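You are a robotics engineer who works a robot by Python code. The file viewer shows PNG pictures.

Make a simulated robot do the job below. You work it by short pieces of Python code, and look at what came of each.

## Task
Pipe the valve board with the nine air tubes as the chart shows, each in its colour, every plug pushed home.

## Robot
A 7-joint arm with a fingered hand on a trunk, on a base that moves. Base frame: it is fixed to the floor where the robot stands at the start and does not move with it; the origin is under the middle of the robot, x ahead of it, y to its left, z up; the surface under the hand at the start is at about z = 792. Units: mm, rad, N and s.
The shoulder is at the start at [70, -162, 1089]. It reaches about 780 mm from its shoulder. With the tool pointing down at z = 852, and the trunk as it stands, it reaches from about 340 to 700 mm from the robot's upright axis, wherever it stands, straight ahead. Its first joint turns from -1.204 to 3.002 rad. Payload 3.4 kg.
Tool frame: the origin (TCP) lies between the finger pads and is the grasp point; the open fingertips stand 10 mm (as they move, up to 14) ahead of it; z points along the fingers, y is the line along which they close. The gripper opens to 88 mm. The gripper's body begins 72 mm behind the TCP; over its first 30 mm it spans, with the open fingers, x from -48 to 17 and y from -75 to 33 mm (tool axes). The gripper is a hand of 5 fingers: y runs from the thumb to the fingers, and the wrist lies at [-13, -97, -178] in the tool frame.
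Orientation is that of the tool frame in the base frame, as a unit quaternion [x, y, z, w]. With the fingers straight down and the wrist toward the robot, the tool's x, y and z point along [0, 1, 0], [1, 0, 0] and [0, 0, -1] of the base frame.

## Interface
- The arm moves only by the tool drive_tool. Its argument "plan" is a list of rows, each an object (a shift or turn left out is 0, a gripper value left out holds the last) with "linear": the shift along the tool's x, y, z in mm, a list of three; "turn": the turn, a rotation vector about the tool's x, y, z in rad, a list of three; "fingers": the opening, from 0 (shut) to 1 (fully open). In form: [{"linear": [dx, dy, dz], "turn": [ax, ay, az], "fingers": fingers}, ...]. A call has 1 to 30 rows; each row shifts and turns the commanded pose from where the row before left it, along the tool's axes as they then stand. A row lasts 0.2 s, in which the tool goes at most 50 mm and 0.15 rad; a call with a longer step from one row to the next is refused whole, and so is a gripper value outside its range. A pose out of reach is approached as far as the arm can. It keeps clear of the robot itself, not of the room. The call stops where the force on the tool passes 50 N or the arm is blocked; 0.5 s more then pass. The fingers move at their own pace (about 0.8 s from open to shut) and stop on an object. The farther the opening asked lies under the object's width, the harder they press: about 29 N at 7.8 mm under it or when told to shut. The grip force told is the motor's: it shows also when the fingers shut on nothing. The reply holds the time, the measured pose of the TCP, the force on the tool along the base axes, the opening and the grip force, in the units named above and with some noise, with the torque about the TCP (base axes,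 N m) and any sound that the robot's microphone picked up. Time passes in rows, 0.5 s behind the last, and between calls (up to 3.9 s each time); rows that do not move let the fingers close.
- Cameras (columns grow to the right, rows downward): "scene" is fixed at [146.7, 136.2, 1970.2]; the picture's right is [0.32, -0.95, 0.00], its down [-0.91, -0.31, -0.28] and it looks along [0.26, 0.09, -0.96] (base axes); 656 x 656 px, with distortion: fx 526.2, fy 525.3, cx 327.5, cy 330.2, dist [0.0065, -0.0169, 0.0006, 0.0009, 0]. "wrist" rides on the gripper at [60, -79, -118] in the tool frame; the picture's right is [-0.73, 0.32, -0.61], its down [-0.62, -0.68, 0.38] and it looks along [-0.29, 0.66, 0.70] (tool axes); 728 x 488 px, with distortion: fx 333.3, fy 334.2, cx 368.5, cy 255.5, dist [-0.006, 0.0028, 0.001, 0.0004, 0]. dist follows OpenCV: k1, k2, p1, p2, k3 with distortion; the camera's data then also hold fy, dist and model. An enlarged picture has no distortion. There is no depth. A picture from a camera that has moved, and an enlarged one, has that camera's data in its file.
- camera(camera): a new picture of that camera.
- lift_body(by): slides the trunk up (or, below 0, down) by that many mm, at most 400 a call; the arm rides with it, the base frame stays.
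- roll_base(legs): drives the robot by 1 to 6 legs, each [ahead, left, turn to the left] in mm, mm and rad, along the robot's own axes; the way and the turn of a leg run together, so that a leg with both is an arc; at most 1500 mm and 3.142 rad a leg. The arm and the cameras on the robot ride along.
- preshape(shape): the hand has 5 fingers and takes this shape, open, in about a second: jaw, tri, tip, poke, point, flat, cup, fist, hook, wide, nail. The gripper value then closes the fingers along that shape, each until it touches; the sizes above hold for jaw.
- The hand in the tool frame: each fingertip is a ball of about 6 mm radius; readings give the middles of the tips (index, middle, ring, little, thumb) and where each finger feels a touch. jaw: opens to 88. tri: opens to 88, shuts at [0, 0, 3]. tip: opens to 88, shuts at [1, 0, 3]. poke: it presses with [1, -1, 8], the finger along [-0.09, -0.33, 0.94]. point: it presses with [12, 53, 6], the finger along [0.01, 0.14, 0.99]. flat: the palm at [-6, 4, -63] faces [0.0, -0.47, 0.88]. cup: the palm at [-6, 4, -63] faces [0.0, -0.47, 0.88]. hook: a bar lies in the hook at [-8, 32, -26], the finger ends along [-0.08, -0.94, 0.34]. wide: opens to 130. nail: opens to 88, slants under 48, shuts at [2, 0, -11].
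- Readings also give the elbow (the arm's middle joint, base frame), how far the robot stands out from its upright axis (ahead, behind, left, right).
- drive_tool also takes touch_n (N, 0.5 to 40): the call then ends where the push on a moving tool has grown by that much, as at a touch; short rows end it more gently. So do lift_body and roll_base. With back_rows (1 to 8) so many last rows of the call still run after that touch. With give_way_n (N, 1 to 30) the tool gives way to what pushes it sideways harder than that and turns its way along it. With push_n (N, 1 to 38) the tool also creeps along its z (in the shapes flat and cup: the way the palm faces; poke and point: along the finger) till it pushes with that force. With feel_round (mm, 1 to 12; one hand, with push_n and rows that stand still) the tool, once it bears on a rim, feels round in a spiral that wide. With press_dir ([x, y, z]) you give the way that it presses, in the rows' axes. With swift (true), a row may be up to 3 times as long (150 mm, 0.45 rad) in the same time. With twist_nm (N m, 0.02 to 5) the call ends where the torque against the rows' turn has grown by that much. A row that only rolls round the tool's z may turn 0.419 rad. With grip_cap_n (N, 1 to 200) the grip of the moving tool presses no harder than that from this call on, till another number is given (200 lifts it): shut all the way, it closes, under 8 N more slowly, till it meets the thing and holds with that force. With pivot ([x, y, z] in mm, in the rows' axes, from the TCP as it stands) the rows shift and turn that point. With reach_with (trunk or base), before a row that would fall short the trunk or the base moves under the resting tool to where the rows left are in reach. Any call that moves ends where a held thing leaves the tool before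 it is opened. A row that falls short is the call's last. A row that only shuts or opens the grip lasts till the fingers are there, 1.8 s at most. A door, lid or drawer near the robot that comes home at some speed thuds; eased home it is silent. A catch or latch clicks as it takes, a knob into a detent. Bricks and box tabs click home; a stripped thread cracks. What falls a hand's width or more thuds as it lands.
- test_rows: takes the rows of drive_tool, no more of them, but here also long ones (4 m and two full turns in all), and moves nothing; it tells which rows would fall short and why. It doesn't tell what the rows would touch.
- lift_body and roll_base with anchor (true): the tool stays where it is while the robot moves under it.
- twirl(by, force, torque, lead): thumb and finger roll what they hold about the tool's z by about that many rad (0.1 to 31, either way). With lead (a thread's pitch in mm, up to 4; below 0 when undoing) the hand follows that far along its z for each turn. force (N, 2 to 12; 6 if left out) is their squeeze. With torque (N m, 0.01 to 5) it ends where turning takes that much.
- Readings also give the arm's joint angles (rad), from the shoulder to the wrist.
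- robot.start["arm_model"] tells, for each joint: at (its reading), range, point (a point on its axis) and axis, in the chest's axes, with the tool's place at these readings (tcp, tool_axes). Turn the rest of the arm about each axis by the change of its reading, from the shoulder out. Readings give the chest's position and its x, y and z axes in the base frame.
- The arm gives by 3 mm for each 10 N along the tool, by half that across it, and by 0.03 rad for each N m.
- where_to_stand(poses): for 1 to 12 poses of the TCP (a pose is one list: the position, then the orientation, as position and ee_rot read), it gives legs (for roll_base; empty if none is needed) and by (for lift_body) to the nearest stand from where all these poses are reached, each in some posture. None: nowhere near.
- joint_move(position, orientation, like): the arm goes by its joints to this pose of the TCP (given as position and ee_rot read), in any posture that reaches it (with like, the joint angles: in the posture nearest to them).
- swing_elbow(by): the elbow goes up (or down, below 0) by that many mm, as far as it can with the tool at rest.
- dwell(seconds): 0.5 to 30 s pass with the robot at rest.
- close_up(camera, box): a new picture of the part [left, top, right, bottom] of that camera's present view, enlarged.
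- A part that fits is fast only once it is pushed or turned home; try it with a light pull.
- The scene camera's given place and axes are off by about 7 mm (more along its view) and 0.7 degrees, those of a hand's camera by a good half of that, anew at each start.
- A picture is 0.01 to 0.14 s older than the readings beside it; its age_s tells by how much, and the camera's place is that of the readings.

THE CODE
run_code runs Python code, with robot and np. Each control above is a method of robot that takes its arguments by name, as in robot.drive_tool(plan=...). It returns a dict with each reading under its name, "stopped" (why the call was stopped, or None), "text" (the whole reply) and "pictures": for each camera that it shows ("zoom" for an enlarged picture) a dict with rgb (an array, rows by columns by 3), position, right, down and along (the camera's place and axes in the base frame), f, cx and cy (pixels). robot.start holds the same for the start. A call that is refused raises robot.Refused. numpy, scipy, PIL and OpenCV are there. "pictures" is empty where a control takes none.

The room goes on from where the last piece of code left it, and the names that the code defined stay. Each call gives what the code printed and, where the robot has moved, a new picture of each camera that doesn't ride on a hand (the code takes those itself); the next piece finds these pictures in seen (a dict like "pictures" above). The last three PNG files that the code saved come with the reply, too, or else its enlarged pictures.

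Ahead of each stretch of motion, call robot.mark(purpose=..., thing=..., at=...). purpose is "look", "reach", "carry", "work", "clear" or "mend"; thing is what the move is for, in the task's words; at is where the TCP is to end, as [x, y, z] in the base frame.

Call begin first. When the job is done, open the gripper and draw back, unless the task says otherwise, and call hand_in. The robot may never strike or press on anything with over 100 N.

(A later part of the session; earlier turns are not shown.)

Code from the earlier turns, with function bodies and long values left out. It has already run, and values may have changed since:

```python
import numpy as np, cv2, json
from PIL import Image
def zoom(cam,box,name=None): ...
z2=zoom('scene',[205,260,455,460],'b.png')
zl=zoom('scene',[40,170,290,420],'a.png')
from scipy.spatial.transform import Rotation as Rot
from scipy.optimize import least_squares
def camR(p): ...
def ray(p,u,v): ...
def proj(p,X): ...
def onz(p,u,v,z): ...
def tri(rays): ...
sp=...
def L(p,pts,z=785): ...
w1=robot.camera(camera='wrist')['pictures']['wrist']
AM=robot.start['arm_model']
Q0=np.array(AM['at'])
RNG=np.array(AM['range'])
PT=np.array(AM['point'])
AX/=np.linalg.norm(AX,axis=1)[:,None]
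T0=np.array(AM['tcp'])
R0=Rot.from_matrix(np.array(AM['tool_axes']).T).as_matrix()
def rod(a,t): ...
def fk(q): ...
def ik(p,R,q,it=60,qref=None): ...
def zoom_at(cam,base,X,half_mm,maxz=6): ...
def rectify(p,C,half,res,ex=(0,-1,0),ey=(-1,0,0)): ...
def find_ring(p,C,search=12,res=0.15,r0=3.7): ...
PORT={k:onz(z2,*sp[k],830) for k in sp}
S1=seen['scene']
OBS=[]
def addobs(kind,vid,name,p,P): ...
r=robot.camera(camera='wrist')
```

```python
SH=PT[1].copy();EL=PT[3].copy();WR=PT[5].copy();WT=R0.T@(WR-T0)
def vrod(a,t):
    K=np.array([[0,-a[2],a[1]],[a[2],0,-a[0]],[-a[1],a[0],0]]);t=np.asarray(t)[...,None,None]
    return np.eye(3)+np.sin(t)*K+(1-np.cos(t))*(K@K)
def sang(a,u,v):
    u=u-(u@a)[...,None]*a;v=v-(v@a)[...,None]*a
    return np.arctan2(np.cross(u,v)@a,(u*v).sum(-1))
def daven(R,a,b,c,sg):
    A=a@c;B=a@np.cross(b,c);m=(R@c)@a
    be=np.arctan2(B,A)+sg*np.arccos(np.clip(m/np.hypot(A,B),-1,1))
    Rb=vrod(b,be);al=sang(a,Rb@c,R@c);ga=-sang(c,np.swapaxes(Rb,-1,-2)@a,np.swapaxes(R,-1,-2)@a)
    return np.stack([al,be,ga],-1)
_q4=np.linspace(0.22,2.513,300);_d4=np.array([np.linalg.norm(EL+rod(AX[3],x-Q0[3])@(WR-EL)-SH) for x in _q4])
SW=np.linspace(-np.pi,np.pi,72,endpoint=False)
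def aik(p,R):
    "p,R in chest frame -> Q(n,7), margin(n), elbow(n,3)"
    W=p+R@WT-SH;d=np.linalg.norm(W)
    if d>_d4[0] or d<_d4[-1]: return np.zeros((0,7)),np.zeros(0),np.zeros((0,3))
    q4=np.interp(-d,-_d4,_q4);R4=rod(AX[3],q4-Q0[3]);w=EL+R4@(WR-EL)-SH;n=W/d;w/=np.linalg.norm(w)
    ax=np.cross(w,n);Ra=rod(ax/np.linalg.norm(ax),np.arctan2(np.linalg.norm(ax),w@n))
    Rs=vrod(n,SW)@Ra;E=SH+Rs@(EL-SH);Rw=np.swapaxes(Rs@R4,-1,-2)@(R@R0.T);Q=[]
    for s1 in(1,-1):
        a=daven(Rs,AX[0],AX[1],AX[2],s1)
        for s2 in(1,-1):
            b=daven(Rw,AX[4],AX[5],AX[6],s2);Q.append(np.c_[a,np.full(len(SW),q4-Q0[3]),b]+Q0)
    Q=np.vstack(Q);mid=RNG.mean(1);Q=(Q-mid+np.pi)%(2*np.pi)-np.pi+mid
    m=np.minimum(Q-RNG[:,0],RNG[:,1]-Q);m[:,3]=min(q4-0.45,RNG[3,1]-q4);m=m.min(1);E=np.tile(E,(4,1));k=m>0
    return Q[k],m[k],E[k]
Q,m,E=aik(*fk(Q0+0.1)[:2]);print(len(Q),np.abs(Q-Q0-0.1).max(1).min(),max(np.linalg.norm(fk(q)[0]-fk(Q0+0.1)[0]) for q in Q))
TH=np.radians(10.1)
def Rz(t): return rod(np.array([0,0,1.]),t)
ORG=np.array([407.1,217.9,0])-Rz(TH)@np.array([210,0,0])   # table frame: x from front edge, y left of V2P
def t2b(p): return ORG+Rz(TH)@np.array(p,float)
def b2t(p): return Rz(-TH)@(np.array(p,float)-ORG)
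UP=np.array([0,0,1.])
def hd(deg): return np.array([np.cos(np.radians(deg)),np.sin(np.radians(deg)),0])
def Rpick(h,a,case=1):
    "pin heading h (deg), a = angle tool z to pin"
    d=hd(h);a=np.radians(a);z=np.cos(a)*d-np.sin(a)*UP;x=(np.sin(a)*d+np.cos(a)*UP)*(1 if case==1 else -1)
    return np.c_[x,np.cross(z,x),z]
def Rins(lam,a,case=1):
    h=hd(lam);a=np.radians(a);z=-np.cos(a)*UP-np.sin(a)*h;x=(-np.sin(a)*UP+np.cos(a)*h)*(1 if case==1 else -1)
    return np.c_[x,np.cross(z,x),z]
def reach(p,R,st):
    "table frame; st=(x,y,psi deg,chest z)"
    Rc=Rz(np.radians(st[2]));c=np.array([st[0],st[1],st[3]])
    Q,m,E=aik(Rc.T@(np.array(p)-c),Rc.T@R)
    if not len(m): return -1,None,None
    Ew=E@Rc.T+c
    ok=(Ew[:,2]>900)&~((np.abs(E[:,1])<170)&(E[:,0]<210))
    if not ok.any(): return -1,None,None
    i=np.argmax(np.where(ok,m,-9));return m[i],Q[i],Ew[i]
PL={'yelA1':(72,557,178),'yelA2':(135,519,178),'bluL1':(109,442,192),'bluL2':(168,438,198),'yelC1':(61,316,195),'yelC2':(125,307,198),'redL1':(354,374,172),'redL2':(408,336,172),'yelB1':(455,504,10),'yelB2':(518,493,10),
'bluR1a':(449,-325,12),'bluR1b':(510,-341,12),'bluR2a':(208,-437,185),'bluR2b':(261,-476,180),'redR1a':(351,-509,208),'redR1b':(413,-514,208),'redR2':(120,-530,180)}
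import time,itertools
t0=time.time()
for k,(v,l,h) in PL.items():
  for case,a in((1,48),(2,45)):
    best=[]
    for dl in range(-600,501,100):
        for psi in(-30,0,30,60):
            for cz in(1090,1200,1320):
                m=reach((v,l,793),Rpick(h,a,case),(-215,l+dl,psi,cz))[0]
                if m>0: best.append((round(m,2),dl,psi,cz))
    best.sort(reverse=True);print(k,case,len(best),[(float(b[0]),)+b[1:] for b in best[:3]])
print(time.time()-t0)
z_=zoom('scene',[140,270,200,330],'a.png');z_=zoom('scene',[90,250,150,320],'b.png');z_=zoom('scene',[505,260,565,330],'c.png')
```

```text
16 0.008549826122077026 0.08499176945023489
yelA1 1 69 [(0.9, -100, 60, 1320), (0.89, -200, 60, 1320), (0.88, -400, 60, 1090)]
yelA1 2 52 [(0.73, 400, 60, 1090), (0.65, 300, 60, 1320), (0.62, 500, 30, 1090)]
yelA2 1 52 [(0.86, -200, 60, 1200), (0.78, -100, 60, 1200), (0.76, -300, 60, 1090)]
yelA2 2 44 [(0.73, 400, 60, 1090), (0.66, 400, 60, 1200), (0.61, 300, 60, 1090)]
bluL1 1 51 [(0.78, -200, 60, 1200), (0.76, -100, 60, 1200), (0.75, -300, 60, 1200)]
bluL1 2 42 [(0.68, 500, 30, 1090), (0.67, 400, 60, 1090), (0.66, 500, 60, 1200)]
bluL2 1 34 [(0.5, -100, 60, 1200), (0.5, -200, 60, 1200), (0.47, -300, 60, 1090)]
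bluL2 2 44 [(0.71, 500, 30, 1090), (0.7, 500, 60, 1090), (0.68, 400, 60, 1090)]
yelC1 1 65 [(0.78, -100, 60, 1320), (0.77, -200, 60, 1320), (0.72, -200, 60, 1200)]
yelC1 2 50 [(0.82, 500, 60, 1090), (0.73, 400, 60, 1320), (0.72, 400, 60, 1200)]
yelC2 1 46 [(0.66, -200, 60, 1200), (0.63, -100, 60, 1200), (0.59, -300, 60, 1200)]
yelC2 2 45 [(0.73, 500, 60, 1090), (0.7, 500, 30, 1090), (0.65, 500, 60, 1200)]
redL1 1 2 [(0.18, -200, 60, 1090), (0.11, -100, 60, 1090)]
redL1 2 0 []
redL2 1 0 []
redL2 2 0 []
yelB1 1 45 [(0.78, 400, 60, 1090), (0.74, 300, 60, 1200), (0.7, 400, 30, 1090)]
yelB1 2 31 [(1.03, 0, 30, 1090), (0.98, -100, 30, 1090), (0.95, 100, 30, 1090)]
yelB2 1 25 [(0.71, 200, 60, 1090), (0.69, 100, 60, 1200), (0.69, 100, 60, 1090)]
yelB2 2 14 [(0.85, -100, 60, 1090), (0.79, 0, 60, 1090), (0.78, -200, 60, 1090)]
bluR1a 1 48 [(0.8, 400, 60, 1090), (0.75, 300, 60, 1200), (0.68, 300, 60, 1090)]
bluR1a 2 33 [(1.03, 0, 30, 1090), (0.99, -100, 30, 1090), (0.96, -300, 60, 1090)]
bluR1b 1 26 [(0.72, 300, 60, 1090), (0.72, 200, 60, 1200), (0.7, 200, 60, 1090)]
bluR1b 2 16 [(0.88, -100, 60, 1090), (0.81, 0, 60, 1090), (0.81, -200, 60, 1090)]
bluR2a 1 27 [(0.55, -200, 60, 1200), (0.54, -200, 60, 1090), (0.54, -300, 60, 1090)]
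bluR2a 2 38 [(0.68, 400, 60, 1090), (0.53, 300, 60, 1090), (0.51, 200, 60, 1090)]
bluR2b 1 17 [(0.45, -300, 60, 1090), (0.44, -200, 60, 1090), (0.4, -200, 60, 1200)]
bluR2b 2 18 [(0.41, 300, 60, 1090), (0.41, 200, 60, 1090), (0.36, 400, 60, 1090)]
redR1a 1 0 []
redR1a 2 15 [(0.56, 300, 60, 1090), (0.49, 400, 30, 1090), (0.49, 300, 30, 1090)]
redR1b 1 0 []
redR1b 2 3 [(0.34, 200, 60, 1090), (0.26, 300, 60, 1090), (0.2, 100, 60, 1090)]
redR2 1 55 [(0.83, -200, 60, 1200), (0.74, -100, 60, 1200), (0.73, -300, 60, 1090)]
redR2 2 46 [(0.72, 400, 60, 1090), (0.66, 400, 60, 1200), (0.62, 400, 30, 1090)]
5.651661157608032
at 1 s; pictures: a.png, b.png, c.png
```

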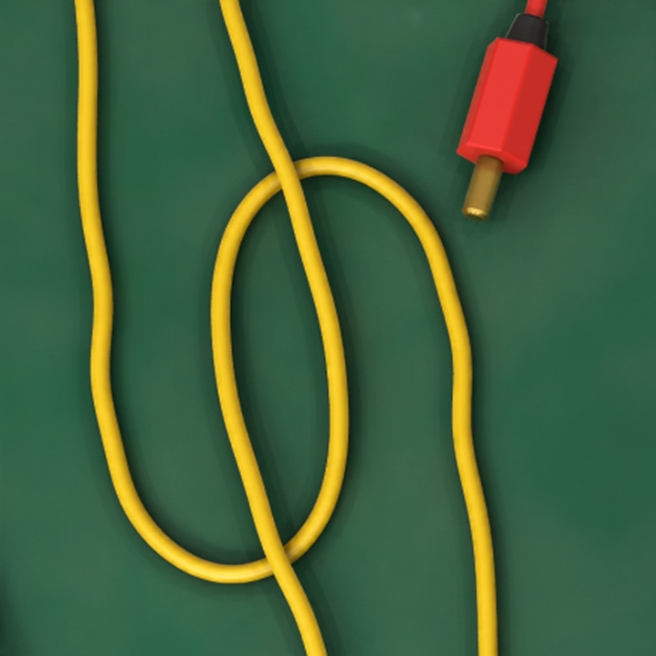

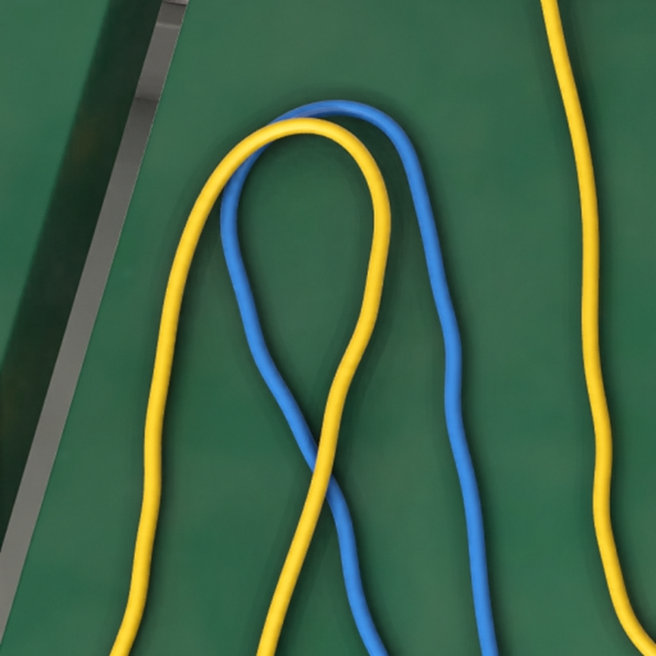

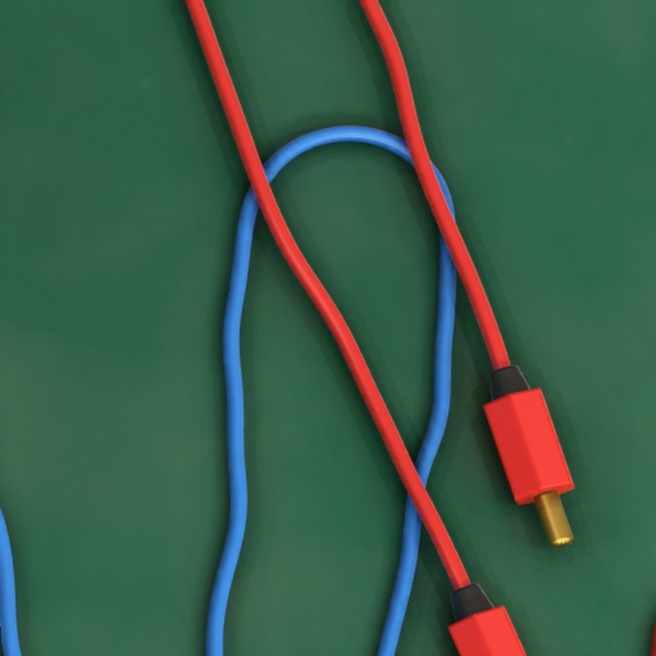

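```python
PT_={k:b2t(v) for k,v in PORT.items()}
for k,v in PT_.items(): print(k,v)
res=[]
for l in (100,150,200,250,300,350):
  for psi in (15,30,45,60,75):
    for cz in (1090,1150,1220,1300):
        st=(-215,l,psi,cz)
        mp=[reach((PL[k][0],PL[k][1],793),Rpick(PL[k][2],50),st)[0] for k in('yelA1','yelA2','bluL1','bluL2','yelC1','yelC2')]
        mi=[max(reach(PT_[k]+[0,0,22],Rins(lam,50),st)[0] for lam in (120,150,180,210)) for k in('V1B','CLAMP_PULL','RAM_PULL','V2B','EJECT_PULL','V3B','V1P','AIR1')]
        res.append((min(mp+mi),st,np.round(mp,2),np.round(mi,2)))
res.sort(key=lambda x:-x[0])
for x in res[:8]: print(x)
st=res[0][1]
for k in PT_:
    print(k,[round(float(reach(PT_[k]+[0,0,22],Rins(lam,50),st)[0]),2) for lam in range(60,271,30)])
```

```text
CLAMP_PUSH [339.85 204.25 830.  ]
CLAMP_PULL [339.56 124.73 830.  ]
RAM_PUSH [339.41  44.78 830.  ]
RAM_PULL [339.38 -35.59 830.  ]
EJECT_PUSH [ 339.23 -114.65  830.  ]
EJECT_PULL [ 339.21 -194.15  830.  ]
V1A [210.02 198.39 830.  ]
V1P [210.43 160.26 830.  ]
V1B [209.97 122.06 830.  ]
V2A [210.19  38.45 830.  ]
V2P [209.73   0.59 830.  ]
V2B [210.26 -37.87 830.  ]
V3A [ 210.47 -120.56  830.  ]
AIR1 [ 90.42  52.05 830.  ]
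AIR2 [ 90.33  -8.11 830.  ]
AIR3 [ 90.25 -68.01 830.  ]
V3P [ 210.02 -158.41  830.  ]
V3B [ 210.54 -196.88  830.  ]
(np.float64(0.40907894477077855), (-215, 300, 30, 1150), array([0.83, 0.67, 0.62, 0.41, 0.55, 0.47]), array([0.51, 0.66, 0.7 , 0.52, 0.74, 0.51, 0.42, 0.46]))
(np.float64(0.3524771106673783), (-215, 300, 30, 1220), array([0.82, 0.65, 0.61, 0.37, 0.66, 0.49]), array([0.69, 0.67, 0.74, 0.51, 0.79, 0.63, 0.6 , 0.35]))
(np.float64(0.32594688310555275), (-215, 350, 30, 1150), array([0.76, 0.66, 0.62, 0.41, 0.53, 0.38]), array([0.62, 0.71, 0.7 , 0.5 , 0.79, 0.52, 0.55, 0.33]))
(np.float64(0.32080716077267457), (-215, 350, 30, 1090), array([0.61, 0.69, 0.55, 0.38, 0.38, 0.34]), array([0.48, 0.6 , 0.57, 0.41, 0.62, 0.49, 0.44, 0.32]))
(np.float64(0.313341684142423), (-215, 250, 30, 1150), array([0.75, 0.65, 0.58, 0.39, 0.6 , 0.48]), array([0.39, 0.83, 0.75, 0.54, 0.74, 0.51, 0.31, 0.32]))
(np.float64(0.31037497168273953), (-215, 250, 30, 1220), array([0.66, 0.6 , 0.62, 0.31, 0.65, 0.49]), array([0.58, 0.8 , 0.71, 0.46, 0.77, 0.58, 0.48, 0.49]))
(np.float64(0.30895206654103413), (-215, 350, 15, 1090), array([0.76, 0.61, 0.51, 0.31, 0.46, 0.33]), array([0.55, 0.64, 0.75, 0.58, 0.86, 0.61, 0.45, 0.46]))
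(np.float64(0.3031984895705415), (-215, 300, 30, 1090), array([0.76, 0.68, 0.54, 0.39, 0.4 , 0.39]), array([0.4 , 0.65, 0.62, 0.42, 0.65, 0.45, 0.3 , 0.38]))
CLAMP_PUSH [0.08, -1.0, 0.03, 0.3, 0.46, 0.79, 0.27, -1.0]
CLAMP_PULL [0.17, 0.11, 0.06, 0.35, 0.59, 0.66, 0.04, -1.0]
RAM_PUSH [0.29, 0.18, 0.27, 0.49, 0.76, 0.38, -1.0, -1.0]
RAM_PULL [0.41, 0.38, 0.52, 0.7, 0.66, 0.02, -1.0, -1.0]
EJECT_PUSH [0.58, 0.58, 0.72, 0.72, 0.36, -1.0, -1.0, -1.0]
EJECT_PULL [0.77, 0.65, 0.74, 0.58, -1.0, -1.0, -1.0, -1.0]
V1A [-1.0, -1.0, -1.0, -1.0, 0.07, 0.33, 0.6, 0.14]
V1P [-1.0, -1.0, -1.0, -1.0, 0.14, 0.42, 0.48, 0.12]
V1B [-1.0, -1.0, -1.0, -1.0, 0.22, 0.51, 0.36, 0.04]
V2A [0.15, 0.09, 0.02, 0.17, 0.46, 0.52, 0.08, -1.0]
V2P [0.22, 0.12, 0.09, 0.28, 0.56, 0.38, -1.0, -1.0]
V2B [0.32, 0.17, 0.18, 0.4, 0.52, 0.23, -1.0, -1.0]
V3A [0.49, 0.23, 0.42, 0.46, 0.31, -1.0, -1.0, -1.0]
AIR1 [-1.0, -1.0, -1.0, 0.02, 0.26, 0.46, 0.32, 0.19]
AIR2 [-1.0, -1.0, -1.0, 0.07, 0.22, 0.31, 0.11, 0.03]
AIR3 [0.06, -1.0, 0.05, 0.18, 0.15, 0.14, -1.0, -1.0]
V3P [0.58, 0.32, 0.52, 0.38, 0.3, -1.0, -1.0, -1.0]
V3B [0.67, 0.45, 0.51, 0.33, 0.11, -1.0, -1.0, -1.0]
at 1 s; pictures: none, as the robot has not moved
```

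```python
LAST={'r':r}
def upd(r):
    LAST['r']=r;return r
upd(robot.start)
def pose():
    r=LAST['r'];return np.array(r['position'],float),Rot.from_quat(r['ee_rot']).as_matrix()
def chest():
    r=LAST['r'];return np.array(r['chest position'],float),np.array(r['chest axes'],float).T
def stand():
    c,A=chest();p=b2t(c);return np.array([p[0],p[1],np.degrees(np.arctan2(A[1,0],A[0,0])-TH),c[2]])
def leg_to(x,y,psi,frm=None):
    s=stand() if frm is None else frm
    dth=np.radians(psi-s[2]);d=Rz(-np.radians(s[2])-dth/2)@np.array([x-s[0],y-s[1],0])
    k=1 if abs(dth)<1e-6 else (dth/2)/np.sin(dth/2)
    return [float(d[0]*k),float(d[1]*k),float(dth)]
def brief(r):
    keys=['time','position','force','torque','opening','grip_force','joint angles']
    print(' | '.join(f"{k}: {r.get(k)}" for k in keys),'| stopped:',r.get('stopped'))
    known=set(robot.start.keys())
    for k,v in r.items():
        if k not in known: print('   ',k,':',v)
VID=[0];STAND=[0];VST={0:0}
def wpic(name=None):
    p=robot.camera(camera='wrist')['pictures']['wrist']
    if name: Image.fromarray(p['rgb']).save(name)
    return p
def see_ports(w,search=14,names=None,corr=None):
    VID[0]+=1;VST[VID[0]]=STAND[0];out={}
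    wc=corr(w) if corr else w
    for k in (names or PORT):
        if (PORT[k]-wc['position'])@wc['along']<30: continue
        uv=proj(wc,PORT[k])[0]
        if 15<uv[0]<710 and 15<uv[1]<475:
            z=zoom_at('wrist',wc,PORT[k],25);z=corr(z) if corr else z
            P,s,rr,im=find_ring(z,PORT[k],search,r0=3.9)
            if s>0.72:
                c=camR(z)@(P-z['position']);OBS.append(('w',VID[0],k,c[:2]/c[2],np.array(w['position']),camR(w)));out[k]=(np.round(P-PORT[k],1)[:2].tolist(),round(float(s),2))
    return out
print(stand())
robot.mark(purpose='reach',thing='plug of the yellow air tube',at=t2b((125,307,793)).tolist())
r=upd(robot.roll_base(legs=[leg_to(-232,80,10)]));brief(r);print(stand(),r['robot x, y, heading'],r['chest position'])
STAND[0]+=1
w=wpic();print(see_ports(w));Image.fromarray(w['rgb']).save('a.png')
```

```text
[-228.75 -143.99  -10.1  1088.3 ]
time: 3.0 | position: [298.6, 419.4, 1110.7] | force: [-0.2, 0.0, 0.0] | torque: [0.02, 0.03, 0.02] | opening: 87.9 | grip_force: 0.1 | joint angles: [2.433, 0.222, -1.71, 1.946, 1.737, -1.408, 1.695] | stopped: None
[-232.08   81.39    9.94 1089.2 ] [-42.6, 216.0, 0.351] [-42.4, 220.5, 1089.2]
{'CLAMP_PUSH': ([3.9, 3.1], 0.95), 'CLAMP_PULL': ([5.4, 1.8], 0.95), 'EJECT_PUSH': ([9.1, -0.9], 0.95), 'EJECT_PULL': ([10.2, -1.9], 0.95), 'V1A': ([2.3, 0.7], 0.94), 'V1P': ([2.4, 0.3], 0.94), 'V1B': ([3.4, 0.2], 0.74), 'V2A': ([4.6, -1.2], 0.91), 'V2P': ([5.6, -1.5], 0.93), 'V2B': ([5.6, -1.5], 0.94)}
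at 3 s; pictures: scene, a.png
```

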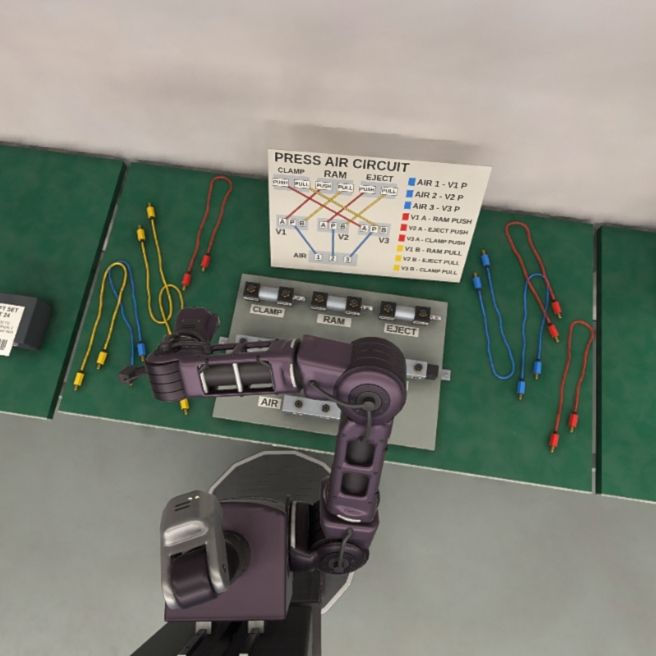

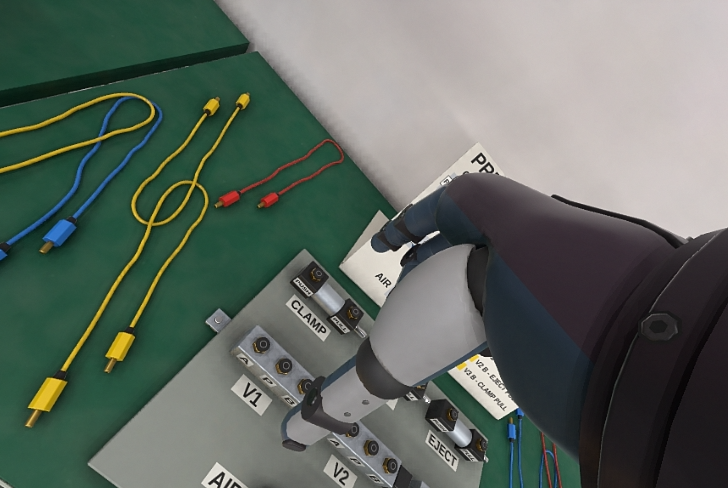

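```python
S2=seen['scene']
for k in('V3P','V3B'):
    z=zoom_at('scene',S2,PORT[k],20);P,s,rr,im=find_ring(z,PORT[k],5,r0=3.9);print(k,P,s)
    if s>0.8:addobs('s',0,k,z,P)
zr2=zoom('scene',[440,215,690-34,470],'a.png')
NAMES=list(PORT);CAL={'w':np.zeros(6),'s':np.zeros(6),'st':{}}
def ortho(R):
    U,_,V=np.linalg.svd(R);return U@V
def apply_cal(pos,R,c):
    R=ortho(R);return pos+R.T@c[:3],Rot.from_rotvec(c[3:]).as_matrix()@R
def corr(p,kind='w'):
    q=dict(p);pos,R=apply_cal(np.array(p['position'],float),camR(p),CAL[kind]);q['position']=pos;q['right'],q['down'],q['along']=R;return q
def corrs(p): return corr(p,'s')
EXTRA={}
def bundle(verbose=True):
    names=NAMES+list(EXTRA);n=len(names);vids=sorted({o[1] for o in OBS if o[0]=='w'})
    x0=np.r_[CAL['w'],CAL['s'],np.array([PORT[k] if k in PORT else EXTRA[k] for k in names]).ravel(),np.zeros(6*len(vids))]
    idx=np.array([names.index(o[2]) for o in OBS]);uv=np.array([o[3] for o in OBS]);Ps=np.array([o[4] for o in OBS]);Rs=np.array([ortho(o[5]) for o in OBS])
    isw=np.array([o[0]=='w' for o in OBS]);vi=np.array([vids.index(o[1]) if o[0]=='w' else 0 for o in OBS])
    grp=[[i for i,k in enumerate(NAMES) if k[0] in s] for s in('CRE','V','A')]
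    def f(x,raw=False):
        X=x[12:12+3*n].reshape(n,3);V=x[12+3*n:].reshape(-1,6)
        c=np.where(isw[:,None],x[:6]+V[vi],x[6:12])
        Xc=np.einsum('nij,nj->ni',Rs,X[idx]-Ps)-c[:,:3];Xc=Rot.from_rotvec(c[:,3:]).apply(Xc)
        e=(Xc[:,:2]/Xc[:,2:]-uv)*Xc[:,2:]
        if raw:return e
        sig=0.1+0.0003*Xc[:,2:]
        pri=[x[:3]/3,x[3:6]/0.006,x[6:9]/8,x[9:12]/0.012,(V[:,:3]/0.25).ravel(),(V[:,3:]/0.001).ravel()]
        for g in grp: pri.append((X[g,2]-X[g,2].mean())/0.05)
        return np.r_[(e/sig).ravel(),np.concatenate(pri)]
    s=least_squares(f,x0,loss='soft_l1',f_scale=2,x_scale='jac');x=s.x
    CAL['w']=x[:6];CAL['s']=x[6:12];X=x[12:12+3*n].reshape(n,3)
    for k,p in zip(names,X):
        (PORT if k in PORT else EXTRA)[k]=p
    C=np.sqrt(np.diag(np.linalg.pinv(s.jac.T@s.jac)))
    if verbose:
        e=f(x,True);print('rms mm',np.sqrt((e**2).mean()),'max',np.abs(e).max());print('w',x[:3],np.degrees(x[3:6]),'+-',C[:3],np.degrees(C[3:6]));print('s',x[6:9],np.degrees(x[9:12]))
        for k in('CLAMP_PUSH','EJECT_PULL','V1A','V2P','V3B','AIR2'):i=names.index(k);print(k,PORT[k],C[12+3*i:15+3*i])
        print('view corr',np.abs(x[12+3*n:].reshape(-1,6)[:,:3]).max(1))
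bundle()
zw=zoom('wrist',[0,300,200,434],'b.png')
```

```text
V3P [436.53  57.89 830.  ] 0.19331713
V3B [441.97  23.36 830.  ] 0.95935935
rms mm 0.03697028886985251 max 0.12561087408454646
w [0.33 1.08 0.5 ] [ 0.11 -0.06  0.16] +- [2.68 2.79 2.92] [0.21 0.19 0.16]
s [-1.29 -1.33 -3.87] [-0.11 -0.06  0.81]
CLAMP_PUSH [497.97 442.62 836.25] [4.37 3.47 3.38]
EJECT_PULL [573.83  50.72 836.25] [4.43 3.4  3.38]
V1A [371.8  412.1  836.34] [3.85 3.12 3.31]
V2P [409.36 218.05 836.34] [3.83 2.98 3.31]
V3B [447.    24.01 836.35] [3.93 3.06 3.31]
AIR2 [293.3  187.38 837.47] [3.47 2.71 4.86]
view corr [0.03 0.03]
at 3 s; pictures: a.png, b.png
```

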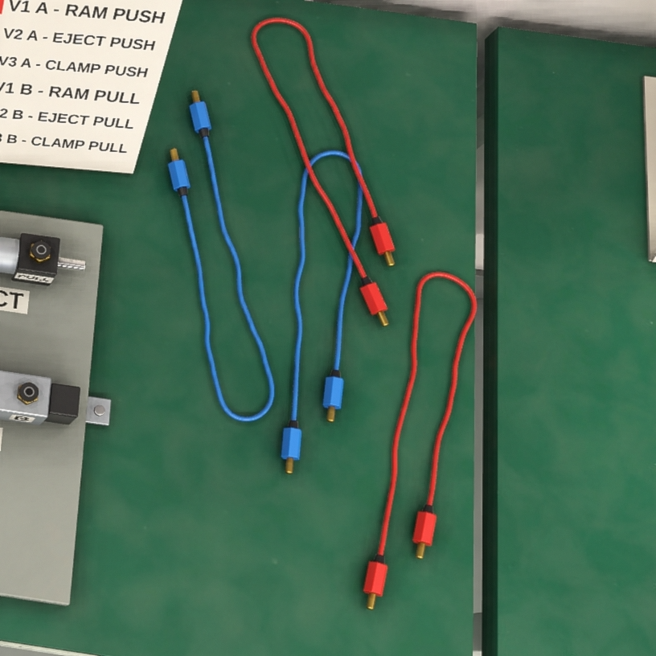

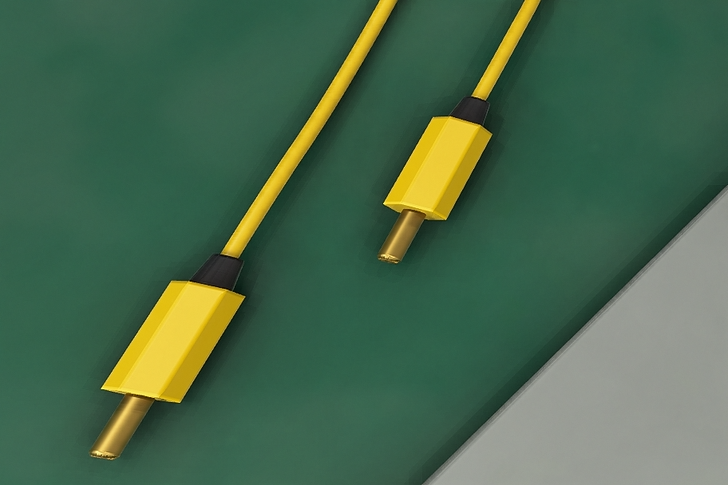

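```python
from scipy.ndimage import map_coordinates,gaussian_filter,gaussian_filter1d
DIM=dict(L=27.,Rh=8.1,rp=3.0,lp=14.,lc=7.)
def plug_parts(c,R,D=None):
    D=D or DIM
    a=np.arange(6)*np.pi/3;h=np.c_[np.cos(a),np.sin(a),np.zeros(6)]*D['Rh']
    body=np.r_[h+[0,0,D['L']/2],h-[0,0,D['L']/2]]
    a=np.arange(24)*np.pi/12;u=np.c_[np.cos(a),np.sin(a),np.zeros(24)]
    pin=np.r_[u*D['rp']+[0,0,D['L']/2],u*D['rp']+[0,0,D['L']/2+D['lp']-0.5],u*(D['rp']-0.5)+[0,0,D['L']/2+D['lp']]]
    cone=np.r_[u*5.2-[0,0,D['L']/2],u*3.2-[0,0,D['L']/2+D['lc']]]
    return [q@R.T+c for q in(body,pin,cone)]
def chroma(p):
    if '_ch' not in p:
        f=gaussian_filter(p['rgb'].astype(np.float32),(1,1,0));p['_ch']=(f[...,0]-f[...,2])/(f.sum(2)+40)
    return p['_ch']
def edge_meas(p,c,R,col,rng_mm,D=None,skip=None):
    parts=plug_parts(c,R,D);uv=[proj(p,q) for q in parts]
    hs=[cv2.convexHull(u.astype(np.float32),returnPoints=False).ravel() for u in uv]
    poly=[u[h].astype(np.float32) for u,h in zip(uv,hs)]
    ppm=p['f']/((c-p['position'])@p['along']);ch=chroma(p);H,W=ch.shape;out=[]
    ts=np.arange(-rng_mm*ppm-2,rng_mm*ppm+2.01,0.5)
    for k in(0,1):
        h=hs[k];cen=uv[k][h].mean(0);sg=-1 if(k==0 and col=='b') else 1
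        carry=0
        for i,j in zip(h,np.roll(h,-1)):
            a,b=uv[k][i],uv[k][j];Ln=np.linalg.norm(b-a)
            if Ln<1e-6:continue
            n=np.array([b[1]-a[1],a[0]-b[0]])/Ln
            if n@(a-cen)<0:n=-n
            m=max(1,int(Ln/ppm/(1.0 if k==0 else 0.7)))
            for t in(np.arange(m)+0.5)/m:
                q=a+t*(b-a)
                if not(5<q[0]<W-5 and 5<q[1]<H-5):continue
                if any(cv2.pointPolygonTest(poly[o],(float(q[0]),float(q[1])),True)>-0.7*ppm for o in range(3) if o!=k):continue
                if skip is not None and skip(q):continue
                pr=sg*map_coordinates(ch,[q[1]+ts*n[1],q[0]+ts*n[0]],order=1,mode='nearest')
                g=-gaussian_filter1d(pr,2,order=1);ii=np.argmax(g*np.exp(-0.5*(ts/(rng_mm*ppm*1.2))**2))
                if ii<3 or ii>len(ts)-4:continue
                d=max(6,int(0.8*ppm));inn=pr[max(0,ii-d)];ou=pr[min(len(ts)-1,ii+d)]
                if inn<(0.22 if k==0 else 0.12) or inn-ou<0.1:continue
                out.append((k,i,j,t,n,q+ts[ii]*n,ppm))
    return out
def fit_model(views,mk,x0,prior,rngs=(3,2,1.2,0.8,0.6),skip=None):
    "views: list of (pic,col,index); mk(x,index)->(c,R,D)"
    x=np.array(x0,float)
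    for rg in rngs:
        M=[edge_meas(p,*mk(x,ix)[:2],col,rg,mk(x,ix)[2],skip) for p,col,ix in views]
        arr=[(np.array([[0,12][m[0]]+m[1] for m in mm],int),np.array([[0,12][m[0]]+m[2] for m in mm],int),np.array([m[3] for m in mm])[:,None],np.array([m[4] for m in mm]).reshape(-1,2),np.array([m[5] for m in mm]).reshape(-1,2),np.array([m[6] for m in mm])) for mm in M]
        def f(x,raw=False):
            e=[]
            for (p,col,ix),(I,J,T,N,Qm,PP) in zip(views,arr):
                if not len(I):e.append(np.zeros(0));continue
                b,pn,_=plug_parts(*mk(x,ix));uv=proj(p,np.r_[b,pn]);e.append((((uv[I]*(1-T)+uv[J]*T)-Qm)*N).sum(1)/PP)
            return e if raw else np.r_[np.concatenate(e)/0.15,prior(x)]
        x=least_squares(f,x,loss='soft_l1' if rg>1.5 else 'cauchy',f_scale=max(1,rg*1.5)).x
    return x,[(len(e),round(float(np.median(np.abs(e))),2) if len(e) else None) for e in f(x,True)]
def Rflat(h):
    d=np.array([np.cos(h),np.sin(h),0]);x=np.cross(UP,d);return np.c_[x,np.cross(d,x),d]
def draw_plug(p,c,R,D=None,im=None):
    im=p['rgb'].copy() if im is None else im
    for q in plug_parts(c,R,D):
        h=cv2.convexHull((proj(p,q)*8).astype(np.int32));cv2.polylines(im,[h],True,(255,0,255),1,cv2.LINE_AA,3)
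    return im
zwc=corr(zw);Sc=corrs(S1);zlc=corrs(zl)
c1=onz(zwc,175,340,793);c2=onz(zwc,438,168,793)
def hdg(p,a,b,z=793): d=onz(p,*b,z)-onz(p,*a,z);return np.arctan2(d[1],d[0])
x0=np.r_[c1[:2],hdg(zwc,(220,270),(103,455)),c2[:2],hdg(zwc,(472,108),(388,260)),793,27,8.1,3,14]
def mk(x,i): return np.r_[x[3*i:3*i+2],x[6]],Rflat(x[3*i+2]),dict(L=x[7],Rh=x[8],rp=x[9],lp=x[10],lc=7)
x,e=fit_model([(zwc,'y',0),(zwc,'y',1),(zlc,'y',0),(zlc,'y',1)],mk,x0,lambda x:(x-x0)/20);print(x,e)
im=draw_plug(zwc,*mk(x,0));im=draw_plug(zwc,*mk(x,1),im=im);Image.fromarray(im).save('a.png')
im=draw_plug(zlc,*mk(x,0));im=draw_plug(zlc,*mk(x,1),im=im);Image.fromarray(im).save('b.png')
```

```text
[204.42 494.89  -2.53 268.47 499.86  -2.53 787.55  26.38   8.28   2.95  13.56] [(138, 0.08), (127, 0.01), (108, 0.12), (107, 0.09)]
at 3 s; pictures: a.png, b.png
```

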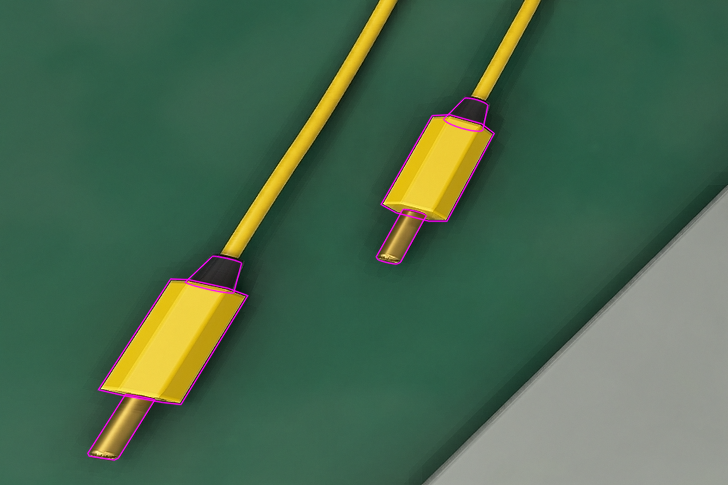

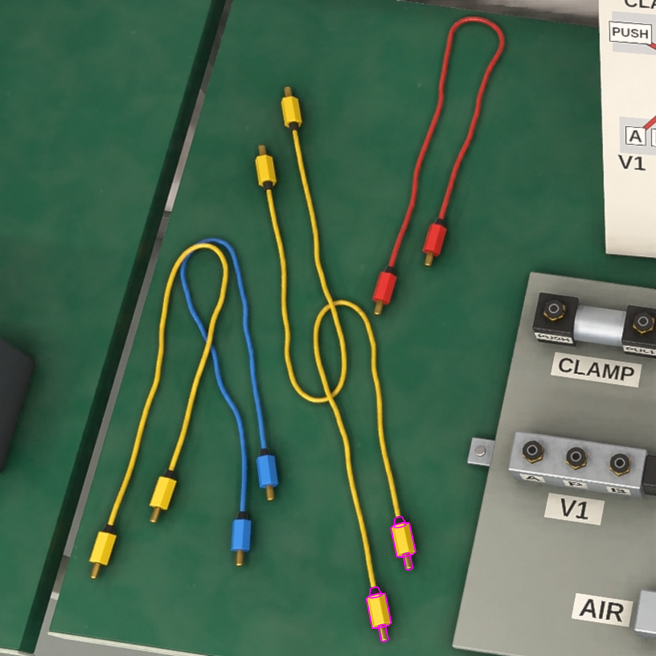

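```python
DIM=dict(L=26.3,Rh=8.2,rp=2.97,lp=13.6,lc=6.5)
PC1=(np.r_[x[0:2],x[6]],x[2]);PC2=(np.r_[x[3:5],x[6]],x[5])
robot.mark(purpose='reach',thing='plug of the yellow air tube',at=PC2[0].tolist())
r=upd(robot.roll_base(legs=[leg_to(-230,285,30)]));brief(r);print(stand())
STAND[0]+=1
w=wpic();print(see_ports(w,corr=corr));Image.fromarray(w['rgb']).save('a.png')
from scipy.spatial.transform import RotationSpline,Slerp
from scipy.interpolate import PchipInterpolator,CubicSpline
def path(wps,start=None,vmax=42,wmax=0.135,ease=(True,True),n=None,smooth=0.06):
    "rounded path through waypoints [(p,R,fingers or None)], as a list of poses"
    p0,R0_=start or pose();f0=LAST.get('f',1.0)
    P=[np.array(p0,float)];Rr=[R0_];F=[f0]
    for wp_ in wps:
        P.append(np.array(wp_[0],float));Rr.append(Rr[-1] if wp_[1] is None else wp_[1]);F.append(F[-1] if len(wp_)<3 or wp_[2] is None else wp_[2])
    Rr=Rot.from_matrix(np.array(Rr));P=np.array(P)
    c=np.maximum(np.maximum(np.linalg.norm(np.diff(P,axis=0),axis=1)/vmax,(Rr[:-1].inv()*Rr[1:]).magnitude()/wmax),1e-3)
    s=np.r_[0,np.cumsum(c)];u=np.linspace(0,s[-1],400)
    Pd=np.array([np.interp(u,s,P[:,i]) for i in range(3)]).T;Qd=Slerp(s,Rr)(np.clip(u,0,s[-1])).as_quat();Fd=np.interp(u,s,F)
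    for i in range(1,len(Qd)):
        if Qd[i]@Qd[i-1]<0:Qd[i]*=-1
    if len(P)>2 and smooth>0:
        def sm(A):
            B=np.r_[2*A[0]-A[:0:-1],A,2*A[-1]-A[-2::-1]];return gaussian_filter1d(B,400*smooth,axis=0)[399:799]
        Pd=sm(Pd);Qd=sm(Qd)
    Rd=Rot.from_quat(Qd)
    cc=np.r_[0,np.cumsum(np.maximum(np.maximum(np.linalg.norm(np.diff(Pd,axis=0),axis=1)/vmax,(Rd[:-1].inv()*Rd[1:]).magnitude()/wmax),1e-9))]
    N=n or max(1,int(np.ceil(cc[-1]+(0.9*ease[0]+1.3*ease[1])*(cc[-1]>0.3))))
    wgt=np.ones(N)
    if N>=4:
        if ease[0]:wgt[:2]*=[0.35,0.75]
        if ease[1]:wgt[-3:]*=[0.85,0.6,0.25]
    t=np.cumsum(wgt)/wgt.sum()*cc[-1];ix=np.interp(t,cc,np.arange(400));out=[]
    for i in ix:
        a=min(int(i),398);b=i-a
        out.append((Pd[a]*(1-b)+Pd[a+1]*b,Rot.from_quat(Qd[a]*(1-b)+Qd[a+1]*b).as_matrix(),float(Fd[a]*(1-b)+Fd[a+1]*b)))
    return (np.array(p0,float),R0_),out
def rows_of(start,poses,fing=True):
    p,R=start;rows=[]
    for q,Rq,f in poses:
        row={'linear':np.round(R.T@(q-p),3).tolist(),'turn':np.round(Rot.from_matrix(R.T@Rq).as_rotvec(),5).tolist()}
        if fing: row['fingers']=round(float(np.clip(f,0,1)),4)
        rows.append(row);p,R=q,Rq
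    return rows
def test(wps,**kw):
    st,ps=path(wps,**kw);rows=rows_of(st,ps);t=robot.test_rows(plan=rows[:30]);print(len(rows),'rows;',t['text']);return t
def go(wps,drive={},hold=0,quiet=False,**kw):
    st,ps=path(wps,**kw);fing=any(len(q)>2 and q[2] is not None for q in wps);rows=rows_of(st,ps,fing)+[{'linear':[0,0,0]}]*hold
    for i in range(0,len(rows),30):
        r=upd(robot.drive_tool(plan=rows[i:i+30],**drive))
        if r['stopped']:break
    if fing:LAST['f']=ps[-1][2]
    p,R=pose()
    if not quiet: brief(r);print('   off',p-ps[-1][0],np.degrees(Rot.from_matrix(R@ps[-1][1].T).as_rotvec()))
    return r
A_=50
Rp=Rpick(np.degrees(PC2[1]),A_)
t=test([(PC2[0]+[0,0,90],Rp,0.4),(PC2[0]+[0,0,3],Rp,0.4)]);print(t)
s_=stand()
for cz in(1090,1150,1200): print(reach(b2t(PC2[0]),Rz(-TH)@Rp,(*s_[:3],cz)))
```

```text
time: 5.0 | position: [178.0, 725.2, 1108.7] | force: [1.0, 0.3, -0.2] | torque: [0.01, -0.01, -0.04] | opening: 87.9 | grip_force: 0.0 | joint angles: [2.433, 0.222, -1.71, 1.946, 1.737, -1.408, 1.695] | stopped: None
[-230.74  286.23   29.54 1087.9 ]
{}
16 rows; every row is in reach
fingertips at the last pose, as now bent (base frame): [[238.0, 540.0, 790.0], [294.0, 516.0, 818.0], [308.0, 522.0, 813.0], [318.0, 528.0, 811.0], [295.0, 460.0, 791.0]]
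{'stopped': None, 'text': 'every row is in reach\nfingertips at the last pose, as now bent (base frame): [[238.0, 540.0, 790.0], [294.0, 516.0, 818.0], [308.0, 522.0, 813.0], [318.0, 528.0, 811.0], [295.0, 460.0, 791.0]]', 'every row is in reach': '', 'fingertips at the last pose, as now bent (base frame)': [[238.0, 540.0, 790.0], [294.0, 516.0, 818.0], [308.0, 522.0, 813.0], [318.0, 528.0, 811.0], [295.0, 460.0, 791.0]], 'pictures': {}}
(np.float64(0.34470061539733576), array([ 1.57,  0.95, -2.22,  1.73, -0.59,  1.07,  2.07]), array([ 198.82,   71.27, 1073.43]))
(np.float64(0.36670204027377507), array([ 1.36,  0.89, -2.13,  1.57, -0.63,  1.05,  1.98]), array([ 198.82,   87.07, 1091.2 ]))
(np.float64(0.38626435537011394), array([ 1.25,  0.8 , -2.15,  1.41, -0.57,  1.03,  1.85]), array([ 197.51,  109.58, 1111.07]))
at 5 s; pictures: scene, a.png
```

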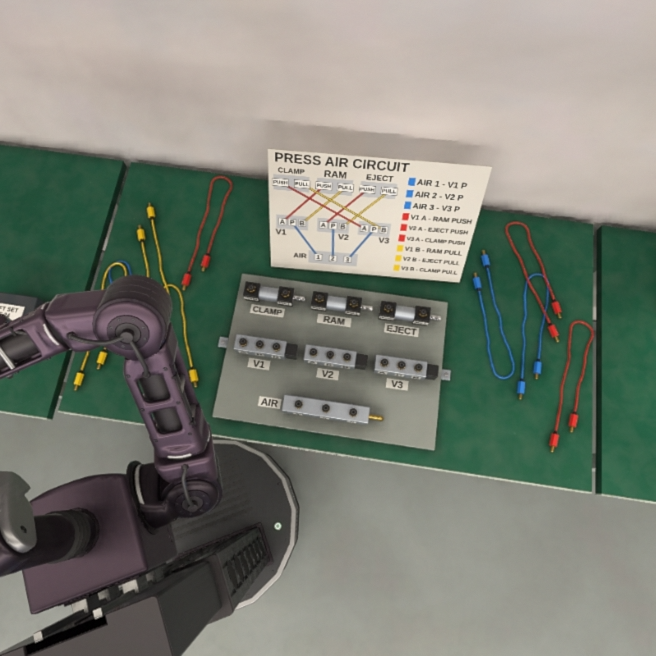

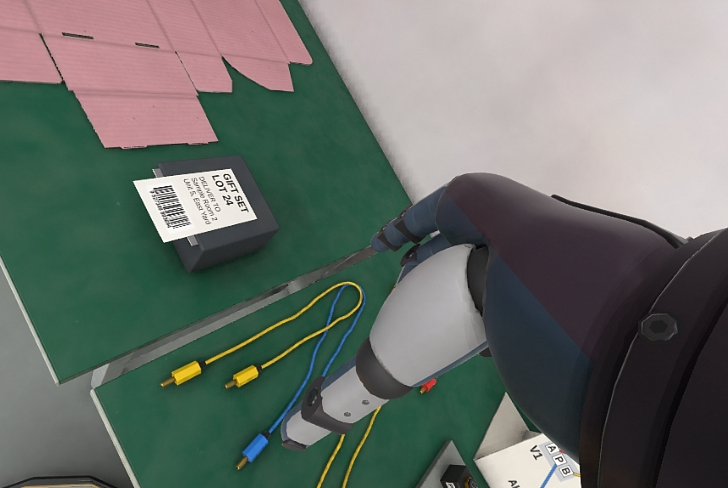

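```python
S3=seen['scene']
z=corrs(zoom_at('scene',corrs(S3),PORT['V3P'],20));P,s,rr,im=find_ring(z,PORT['V3P'],5,r0=3.9);print(P-PORT['V3P'],s)
c=camR(z)@(P-z['position']);OBS.append(('s',0,'V3P',c[:2]/c[2],np.array(S3['position']),camR(S3)))
ZP=787.5
def fit_flat(p,c,h,col,rngs=(4,3,2,1.2,0.8,0.6),z=None):
    z=ZP if z is None else z
    x0=np.r_[c[:2],h];mk=lambda x,i:(np.r_[x[:2],z],Rflat(x[2]),DIM)
    x,e=fit_model([(p,col,0)],mk,x0,lambda x:(x-x0)/[20,20,1],rngs)
    return np.r_[x[:2],z],x[2],e[0]
PLUG={}
def see_plug(name,cam,raw,add=False,vid=None,rngs=(4,3,2,1.2,0.8,0.6),save=None):
    c,h,col=PLUG[name];cf=corr if cam=='wrist' else corrs
    z=cf(zoom_at(cam,cf(raw),c,30));c2,h2,e=fit_flat(z,c,h,col,rngs)
    print(name,cam,c2,round(np.degrees(h2),1),'d',(c2-c)[:2],round(np.degrees(h2-h),1),e)
    if save:Image.fromarray(draw_plug(z,c2,Rflat(h2))).save(save)
    if e[0]>40 and e[1]<0.2:
        PLUG[name]=(c2,h2,col)
        if add:
            cc=camR(z)@(c2-z['position']);OBS.append((cam[0],vid if cam=='wrist' else 0,name,cc[:2]/cc[2],np.array(raw['position']),camR(raw)));EXTRA.setdefault(name,c2)
    return z
def from_px(p,back,tip):
    a=onz(p,*back,ZP);b=onz(p,*tip,ZP);d=(b-a)/np.linalg.norm(b-a);return b-d*26.7,np.arctan2(d[1],d[0])
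for k,(b,t_,col) in dict(A1=((110,527),(94,578),'y'),A2=((172,472),(154,522),'y'),bL1=((244,514),(239,566),'b'),bL2=((264,450),(270,500),'b'),C1=((374,588),(384,640),'y'),C2=((398,518),(408,569),'y'),
   rL1=((391,268),(377,314),'r'),rL2=((442,220),(427,266),'r'),B1=((268,188),(262,145),'y'),B2=((295,130),(287,87),'y')).items():
    c,h,e=fit_flat(zlc,*from_px(zlc,b,t_),col);PLUG[k]=(c,h,col);print(k,c,b2t(c),round(np.degrees(h),1),e)
    if k in('A1','A2','bL1','bL2','C1','C2'):
        cc=camR(zlc)@(c-zlc['position']);OBS.append(('s',0,k,cc[:2]/cc[2],np.array(S3['position']),camR(S3)));EXTRA[k]=c
for k in('C1','C2'):
    c,h,e=fit_flat(zwc,*PLUG[k]);cc=camR(zwc)@(c-zwc['position']);OBS.append(('w',1,k,cc[:2]/cc[2],np.array(zw['position']),camR(zw)));print(k,c,e)
for k in('A1','A2','bL1'): see_plug(k,'wrist',w,True,VID[0],rngs=(6,4,3,2,1.2,.8,.6))
bundle();print(EXTRA)
p_,R_=pose();CAMP=R_.T@(w['position']-p_);CAMR=ortho(camR(w)@R_);print(CAMP,CAMR)
def vcam(p,R):
    q={k:w1[k] for k in('f','fy','cx','cy','dist')};q['position']=p+R@CAMP;q['right'],q['down'],q['along']=CAMR@R.T;return corr(q)
st,ps=path([(PC2[0]+[0,0,90],Rp,0.4)])
for p_,R_,f_ in ps[3:]:
    vc=vcam(p_,R_);print(p_,{k:np.round(proj(vc,v)[0]).astype(int).tolist() for k,v in {**PORT,**EXTRA}.items() if 0<proj(vc,v)[0][0]<728 and 0<proj(vc,v)[0][1]<488 and (v-vc['position'])@vc['along']>0})
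```

```text
[0.04 0.13 0.  ] 0.959136
A1 [173.79 743.61 787.5 ] [ 72.5  558.47 787.5 ] -170.1 (111, 0.14)
A2 [235.68 716.66 787.5 ] [128.7  521.09 787.5 ] -170.8 (109, 0.22)
bL1 [224.48 635.18 787.5 ] [103.39 442.84 787.5 ] -157.7 (108, 0.11)
bL2 [284.53 638.06 787.5 ] [163.01 435.15 787.5 ] -147.0 (106, 0.09)
C1 [203.98 494.92 787.5 ] [ 58.61 308.35 787.5 ] -145.2 (108, 0.21)
C2 [268.28 499.81 787.5 ] [122.77 301.89 787.5 ] -144.6 (107, 0.08)
rL1 [479.29 609.93 787.5 ] [349.82 373.3  787.5 ] -172.5 (106, 0.15)
rL2 [539.43 585.43 787.5 ] [404.73 338.63 787.5 ] -172.4 (104, 0.12)
B1 [551.68 763.83 787.5 ] [448.08 512.12 787.5 ] 34.7 (99, 0.16)
B2 [616.25 767.28 787.5 ] [512.25 504.19 787.5 ] 34.1 (98, 0.14)
C1 [204.42 494.9  787.5 ] (139, 0.04)
C2 [268.49 499.86 787.5 ] (125, 0.02)
A1 wrist [176.29 744.09 787.5 ] -170.8 d [2.49 0.49] -0.7 (128, 0.03)
A2 wrist [238.19 716.88 787.5 ] -172.5 d [2.51 0.23] -1.7 (116, 0.03)
bL1 wrist [226.56 635.96 787.5 ] -158.0 d [2.08 0.77] -0.3 (128, 0.02)
rms mm 0.05398469813331386 max 0.19492920830776714
w [ 0.07 -0.04  0.87] [ 0.14 -0.09  0.07] +- [2.65 2.66 2.94] [0.21 0.19 0.14]
s [-2.18  0.16 -4.37] [-0.25 -0.09  0.68]
CLAMP_PUSH [499.81 443.68 835.72] [4.23 3.36 3.4 ]
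EJECT_PULL [574.96  51.07 835.72] [4.36 3.35 3.4 ]
V1A [373.24 413.28 835.8 ] [3.75 2.99 3.33]
V2P [410.54 218.9  835.8 ] [3.76 2.89 3.33]
V3B [447.87  24.54 835.8 ] [3.87 3.01 3.33]
AIR2 [294.31 188.46 836.48] [3.41 2.6  4.79]
view corr [0.08 0.13 0.05]
{'A1': array([176.15, 745.25, 787.76]), 'A2': array([237.84, 717.98, 788.1 ]), 'bL1': array([226.51, 636.97, 786.86]), 'bL2': array([ 242.62,  484.12, 1155.1 ]), 'C1': array([205.81, 496.44, 787.08]), 'C2': array([270.05, 501.4 , 786.64])}
[  59.82  -79.94 -119.03] [[-0.73  0.32 -0.61]
 [-0.62 -0.68  0.38]
 [-0.29  0.66  0.69]]
[ 199.91  670.62 1052.72] {'A1': [237, 312], 'A2': [290, 337], 'bL1': [278, 412]}
[ 206.98  653.02 1034.66] {'A1': [256, 294], 'A2': [307, 324], 'bL1': [288, 398]}
[ 214.05  635.42 1016.6 ] {'A1': [277, 277], 'A2': [325, 311], 'bL1': [300, 383]}
[221.11 617.81 998.54] {'A1': [300, 262], 'A2': [344, 299], 'bL1': [313, 367]}
[228.18 600.21 980.48] {'A1': [324, 247], 'A2': [365, 287], 'bL1': [329, 350]}
[235.25 582.6  962.43] {'A1': [350, 235], 'A2': [388, 276], 'bL1': [346, 334], 'C1': [239, 480]}
[242.32 565.   944.37] {'A1': [377, 224], 'A2': [413, 266], 'bL1': [366, 318], 'C1': [247, 448]}
[249.38 547.39 926.31] {'A1': [406, 214], 'A2': [440, 256], 'bL1': [388, 303], 'C1': [259, 415], 'C2': [328, 470]}
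[256.45 529.79 908.25] {'A1': [437, 206], 'A2': [470, 248], 'bL1': [412, 288], 'C1': [275, 382], 'C2': [339, 444]}
[262.46 514.82 892.9 ] {'A1': [465, 200], 'A2': [497, 241], 'bL1': [436, 276], 'C1': [292, 356], 'C2': [351, 421]}
[266.7  504.26 882.07] {'A1': [486, 196], 'A2': [519, 237], 'bL1': [453, 269], 'C1': [305, 338], 'C2': [362, 404]}
[268.47 499.86 877.55] {'A1': [495, 195], 'A2': [528, 235], 'bL1': [461, 265], 'C1': [311, 330], 'C2': [366, 397]}
at 5 s; pictures: 075_zoom.png, 076_zoom.png, 077_zoom.png
```

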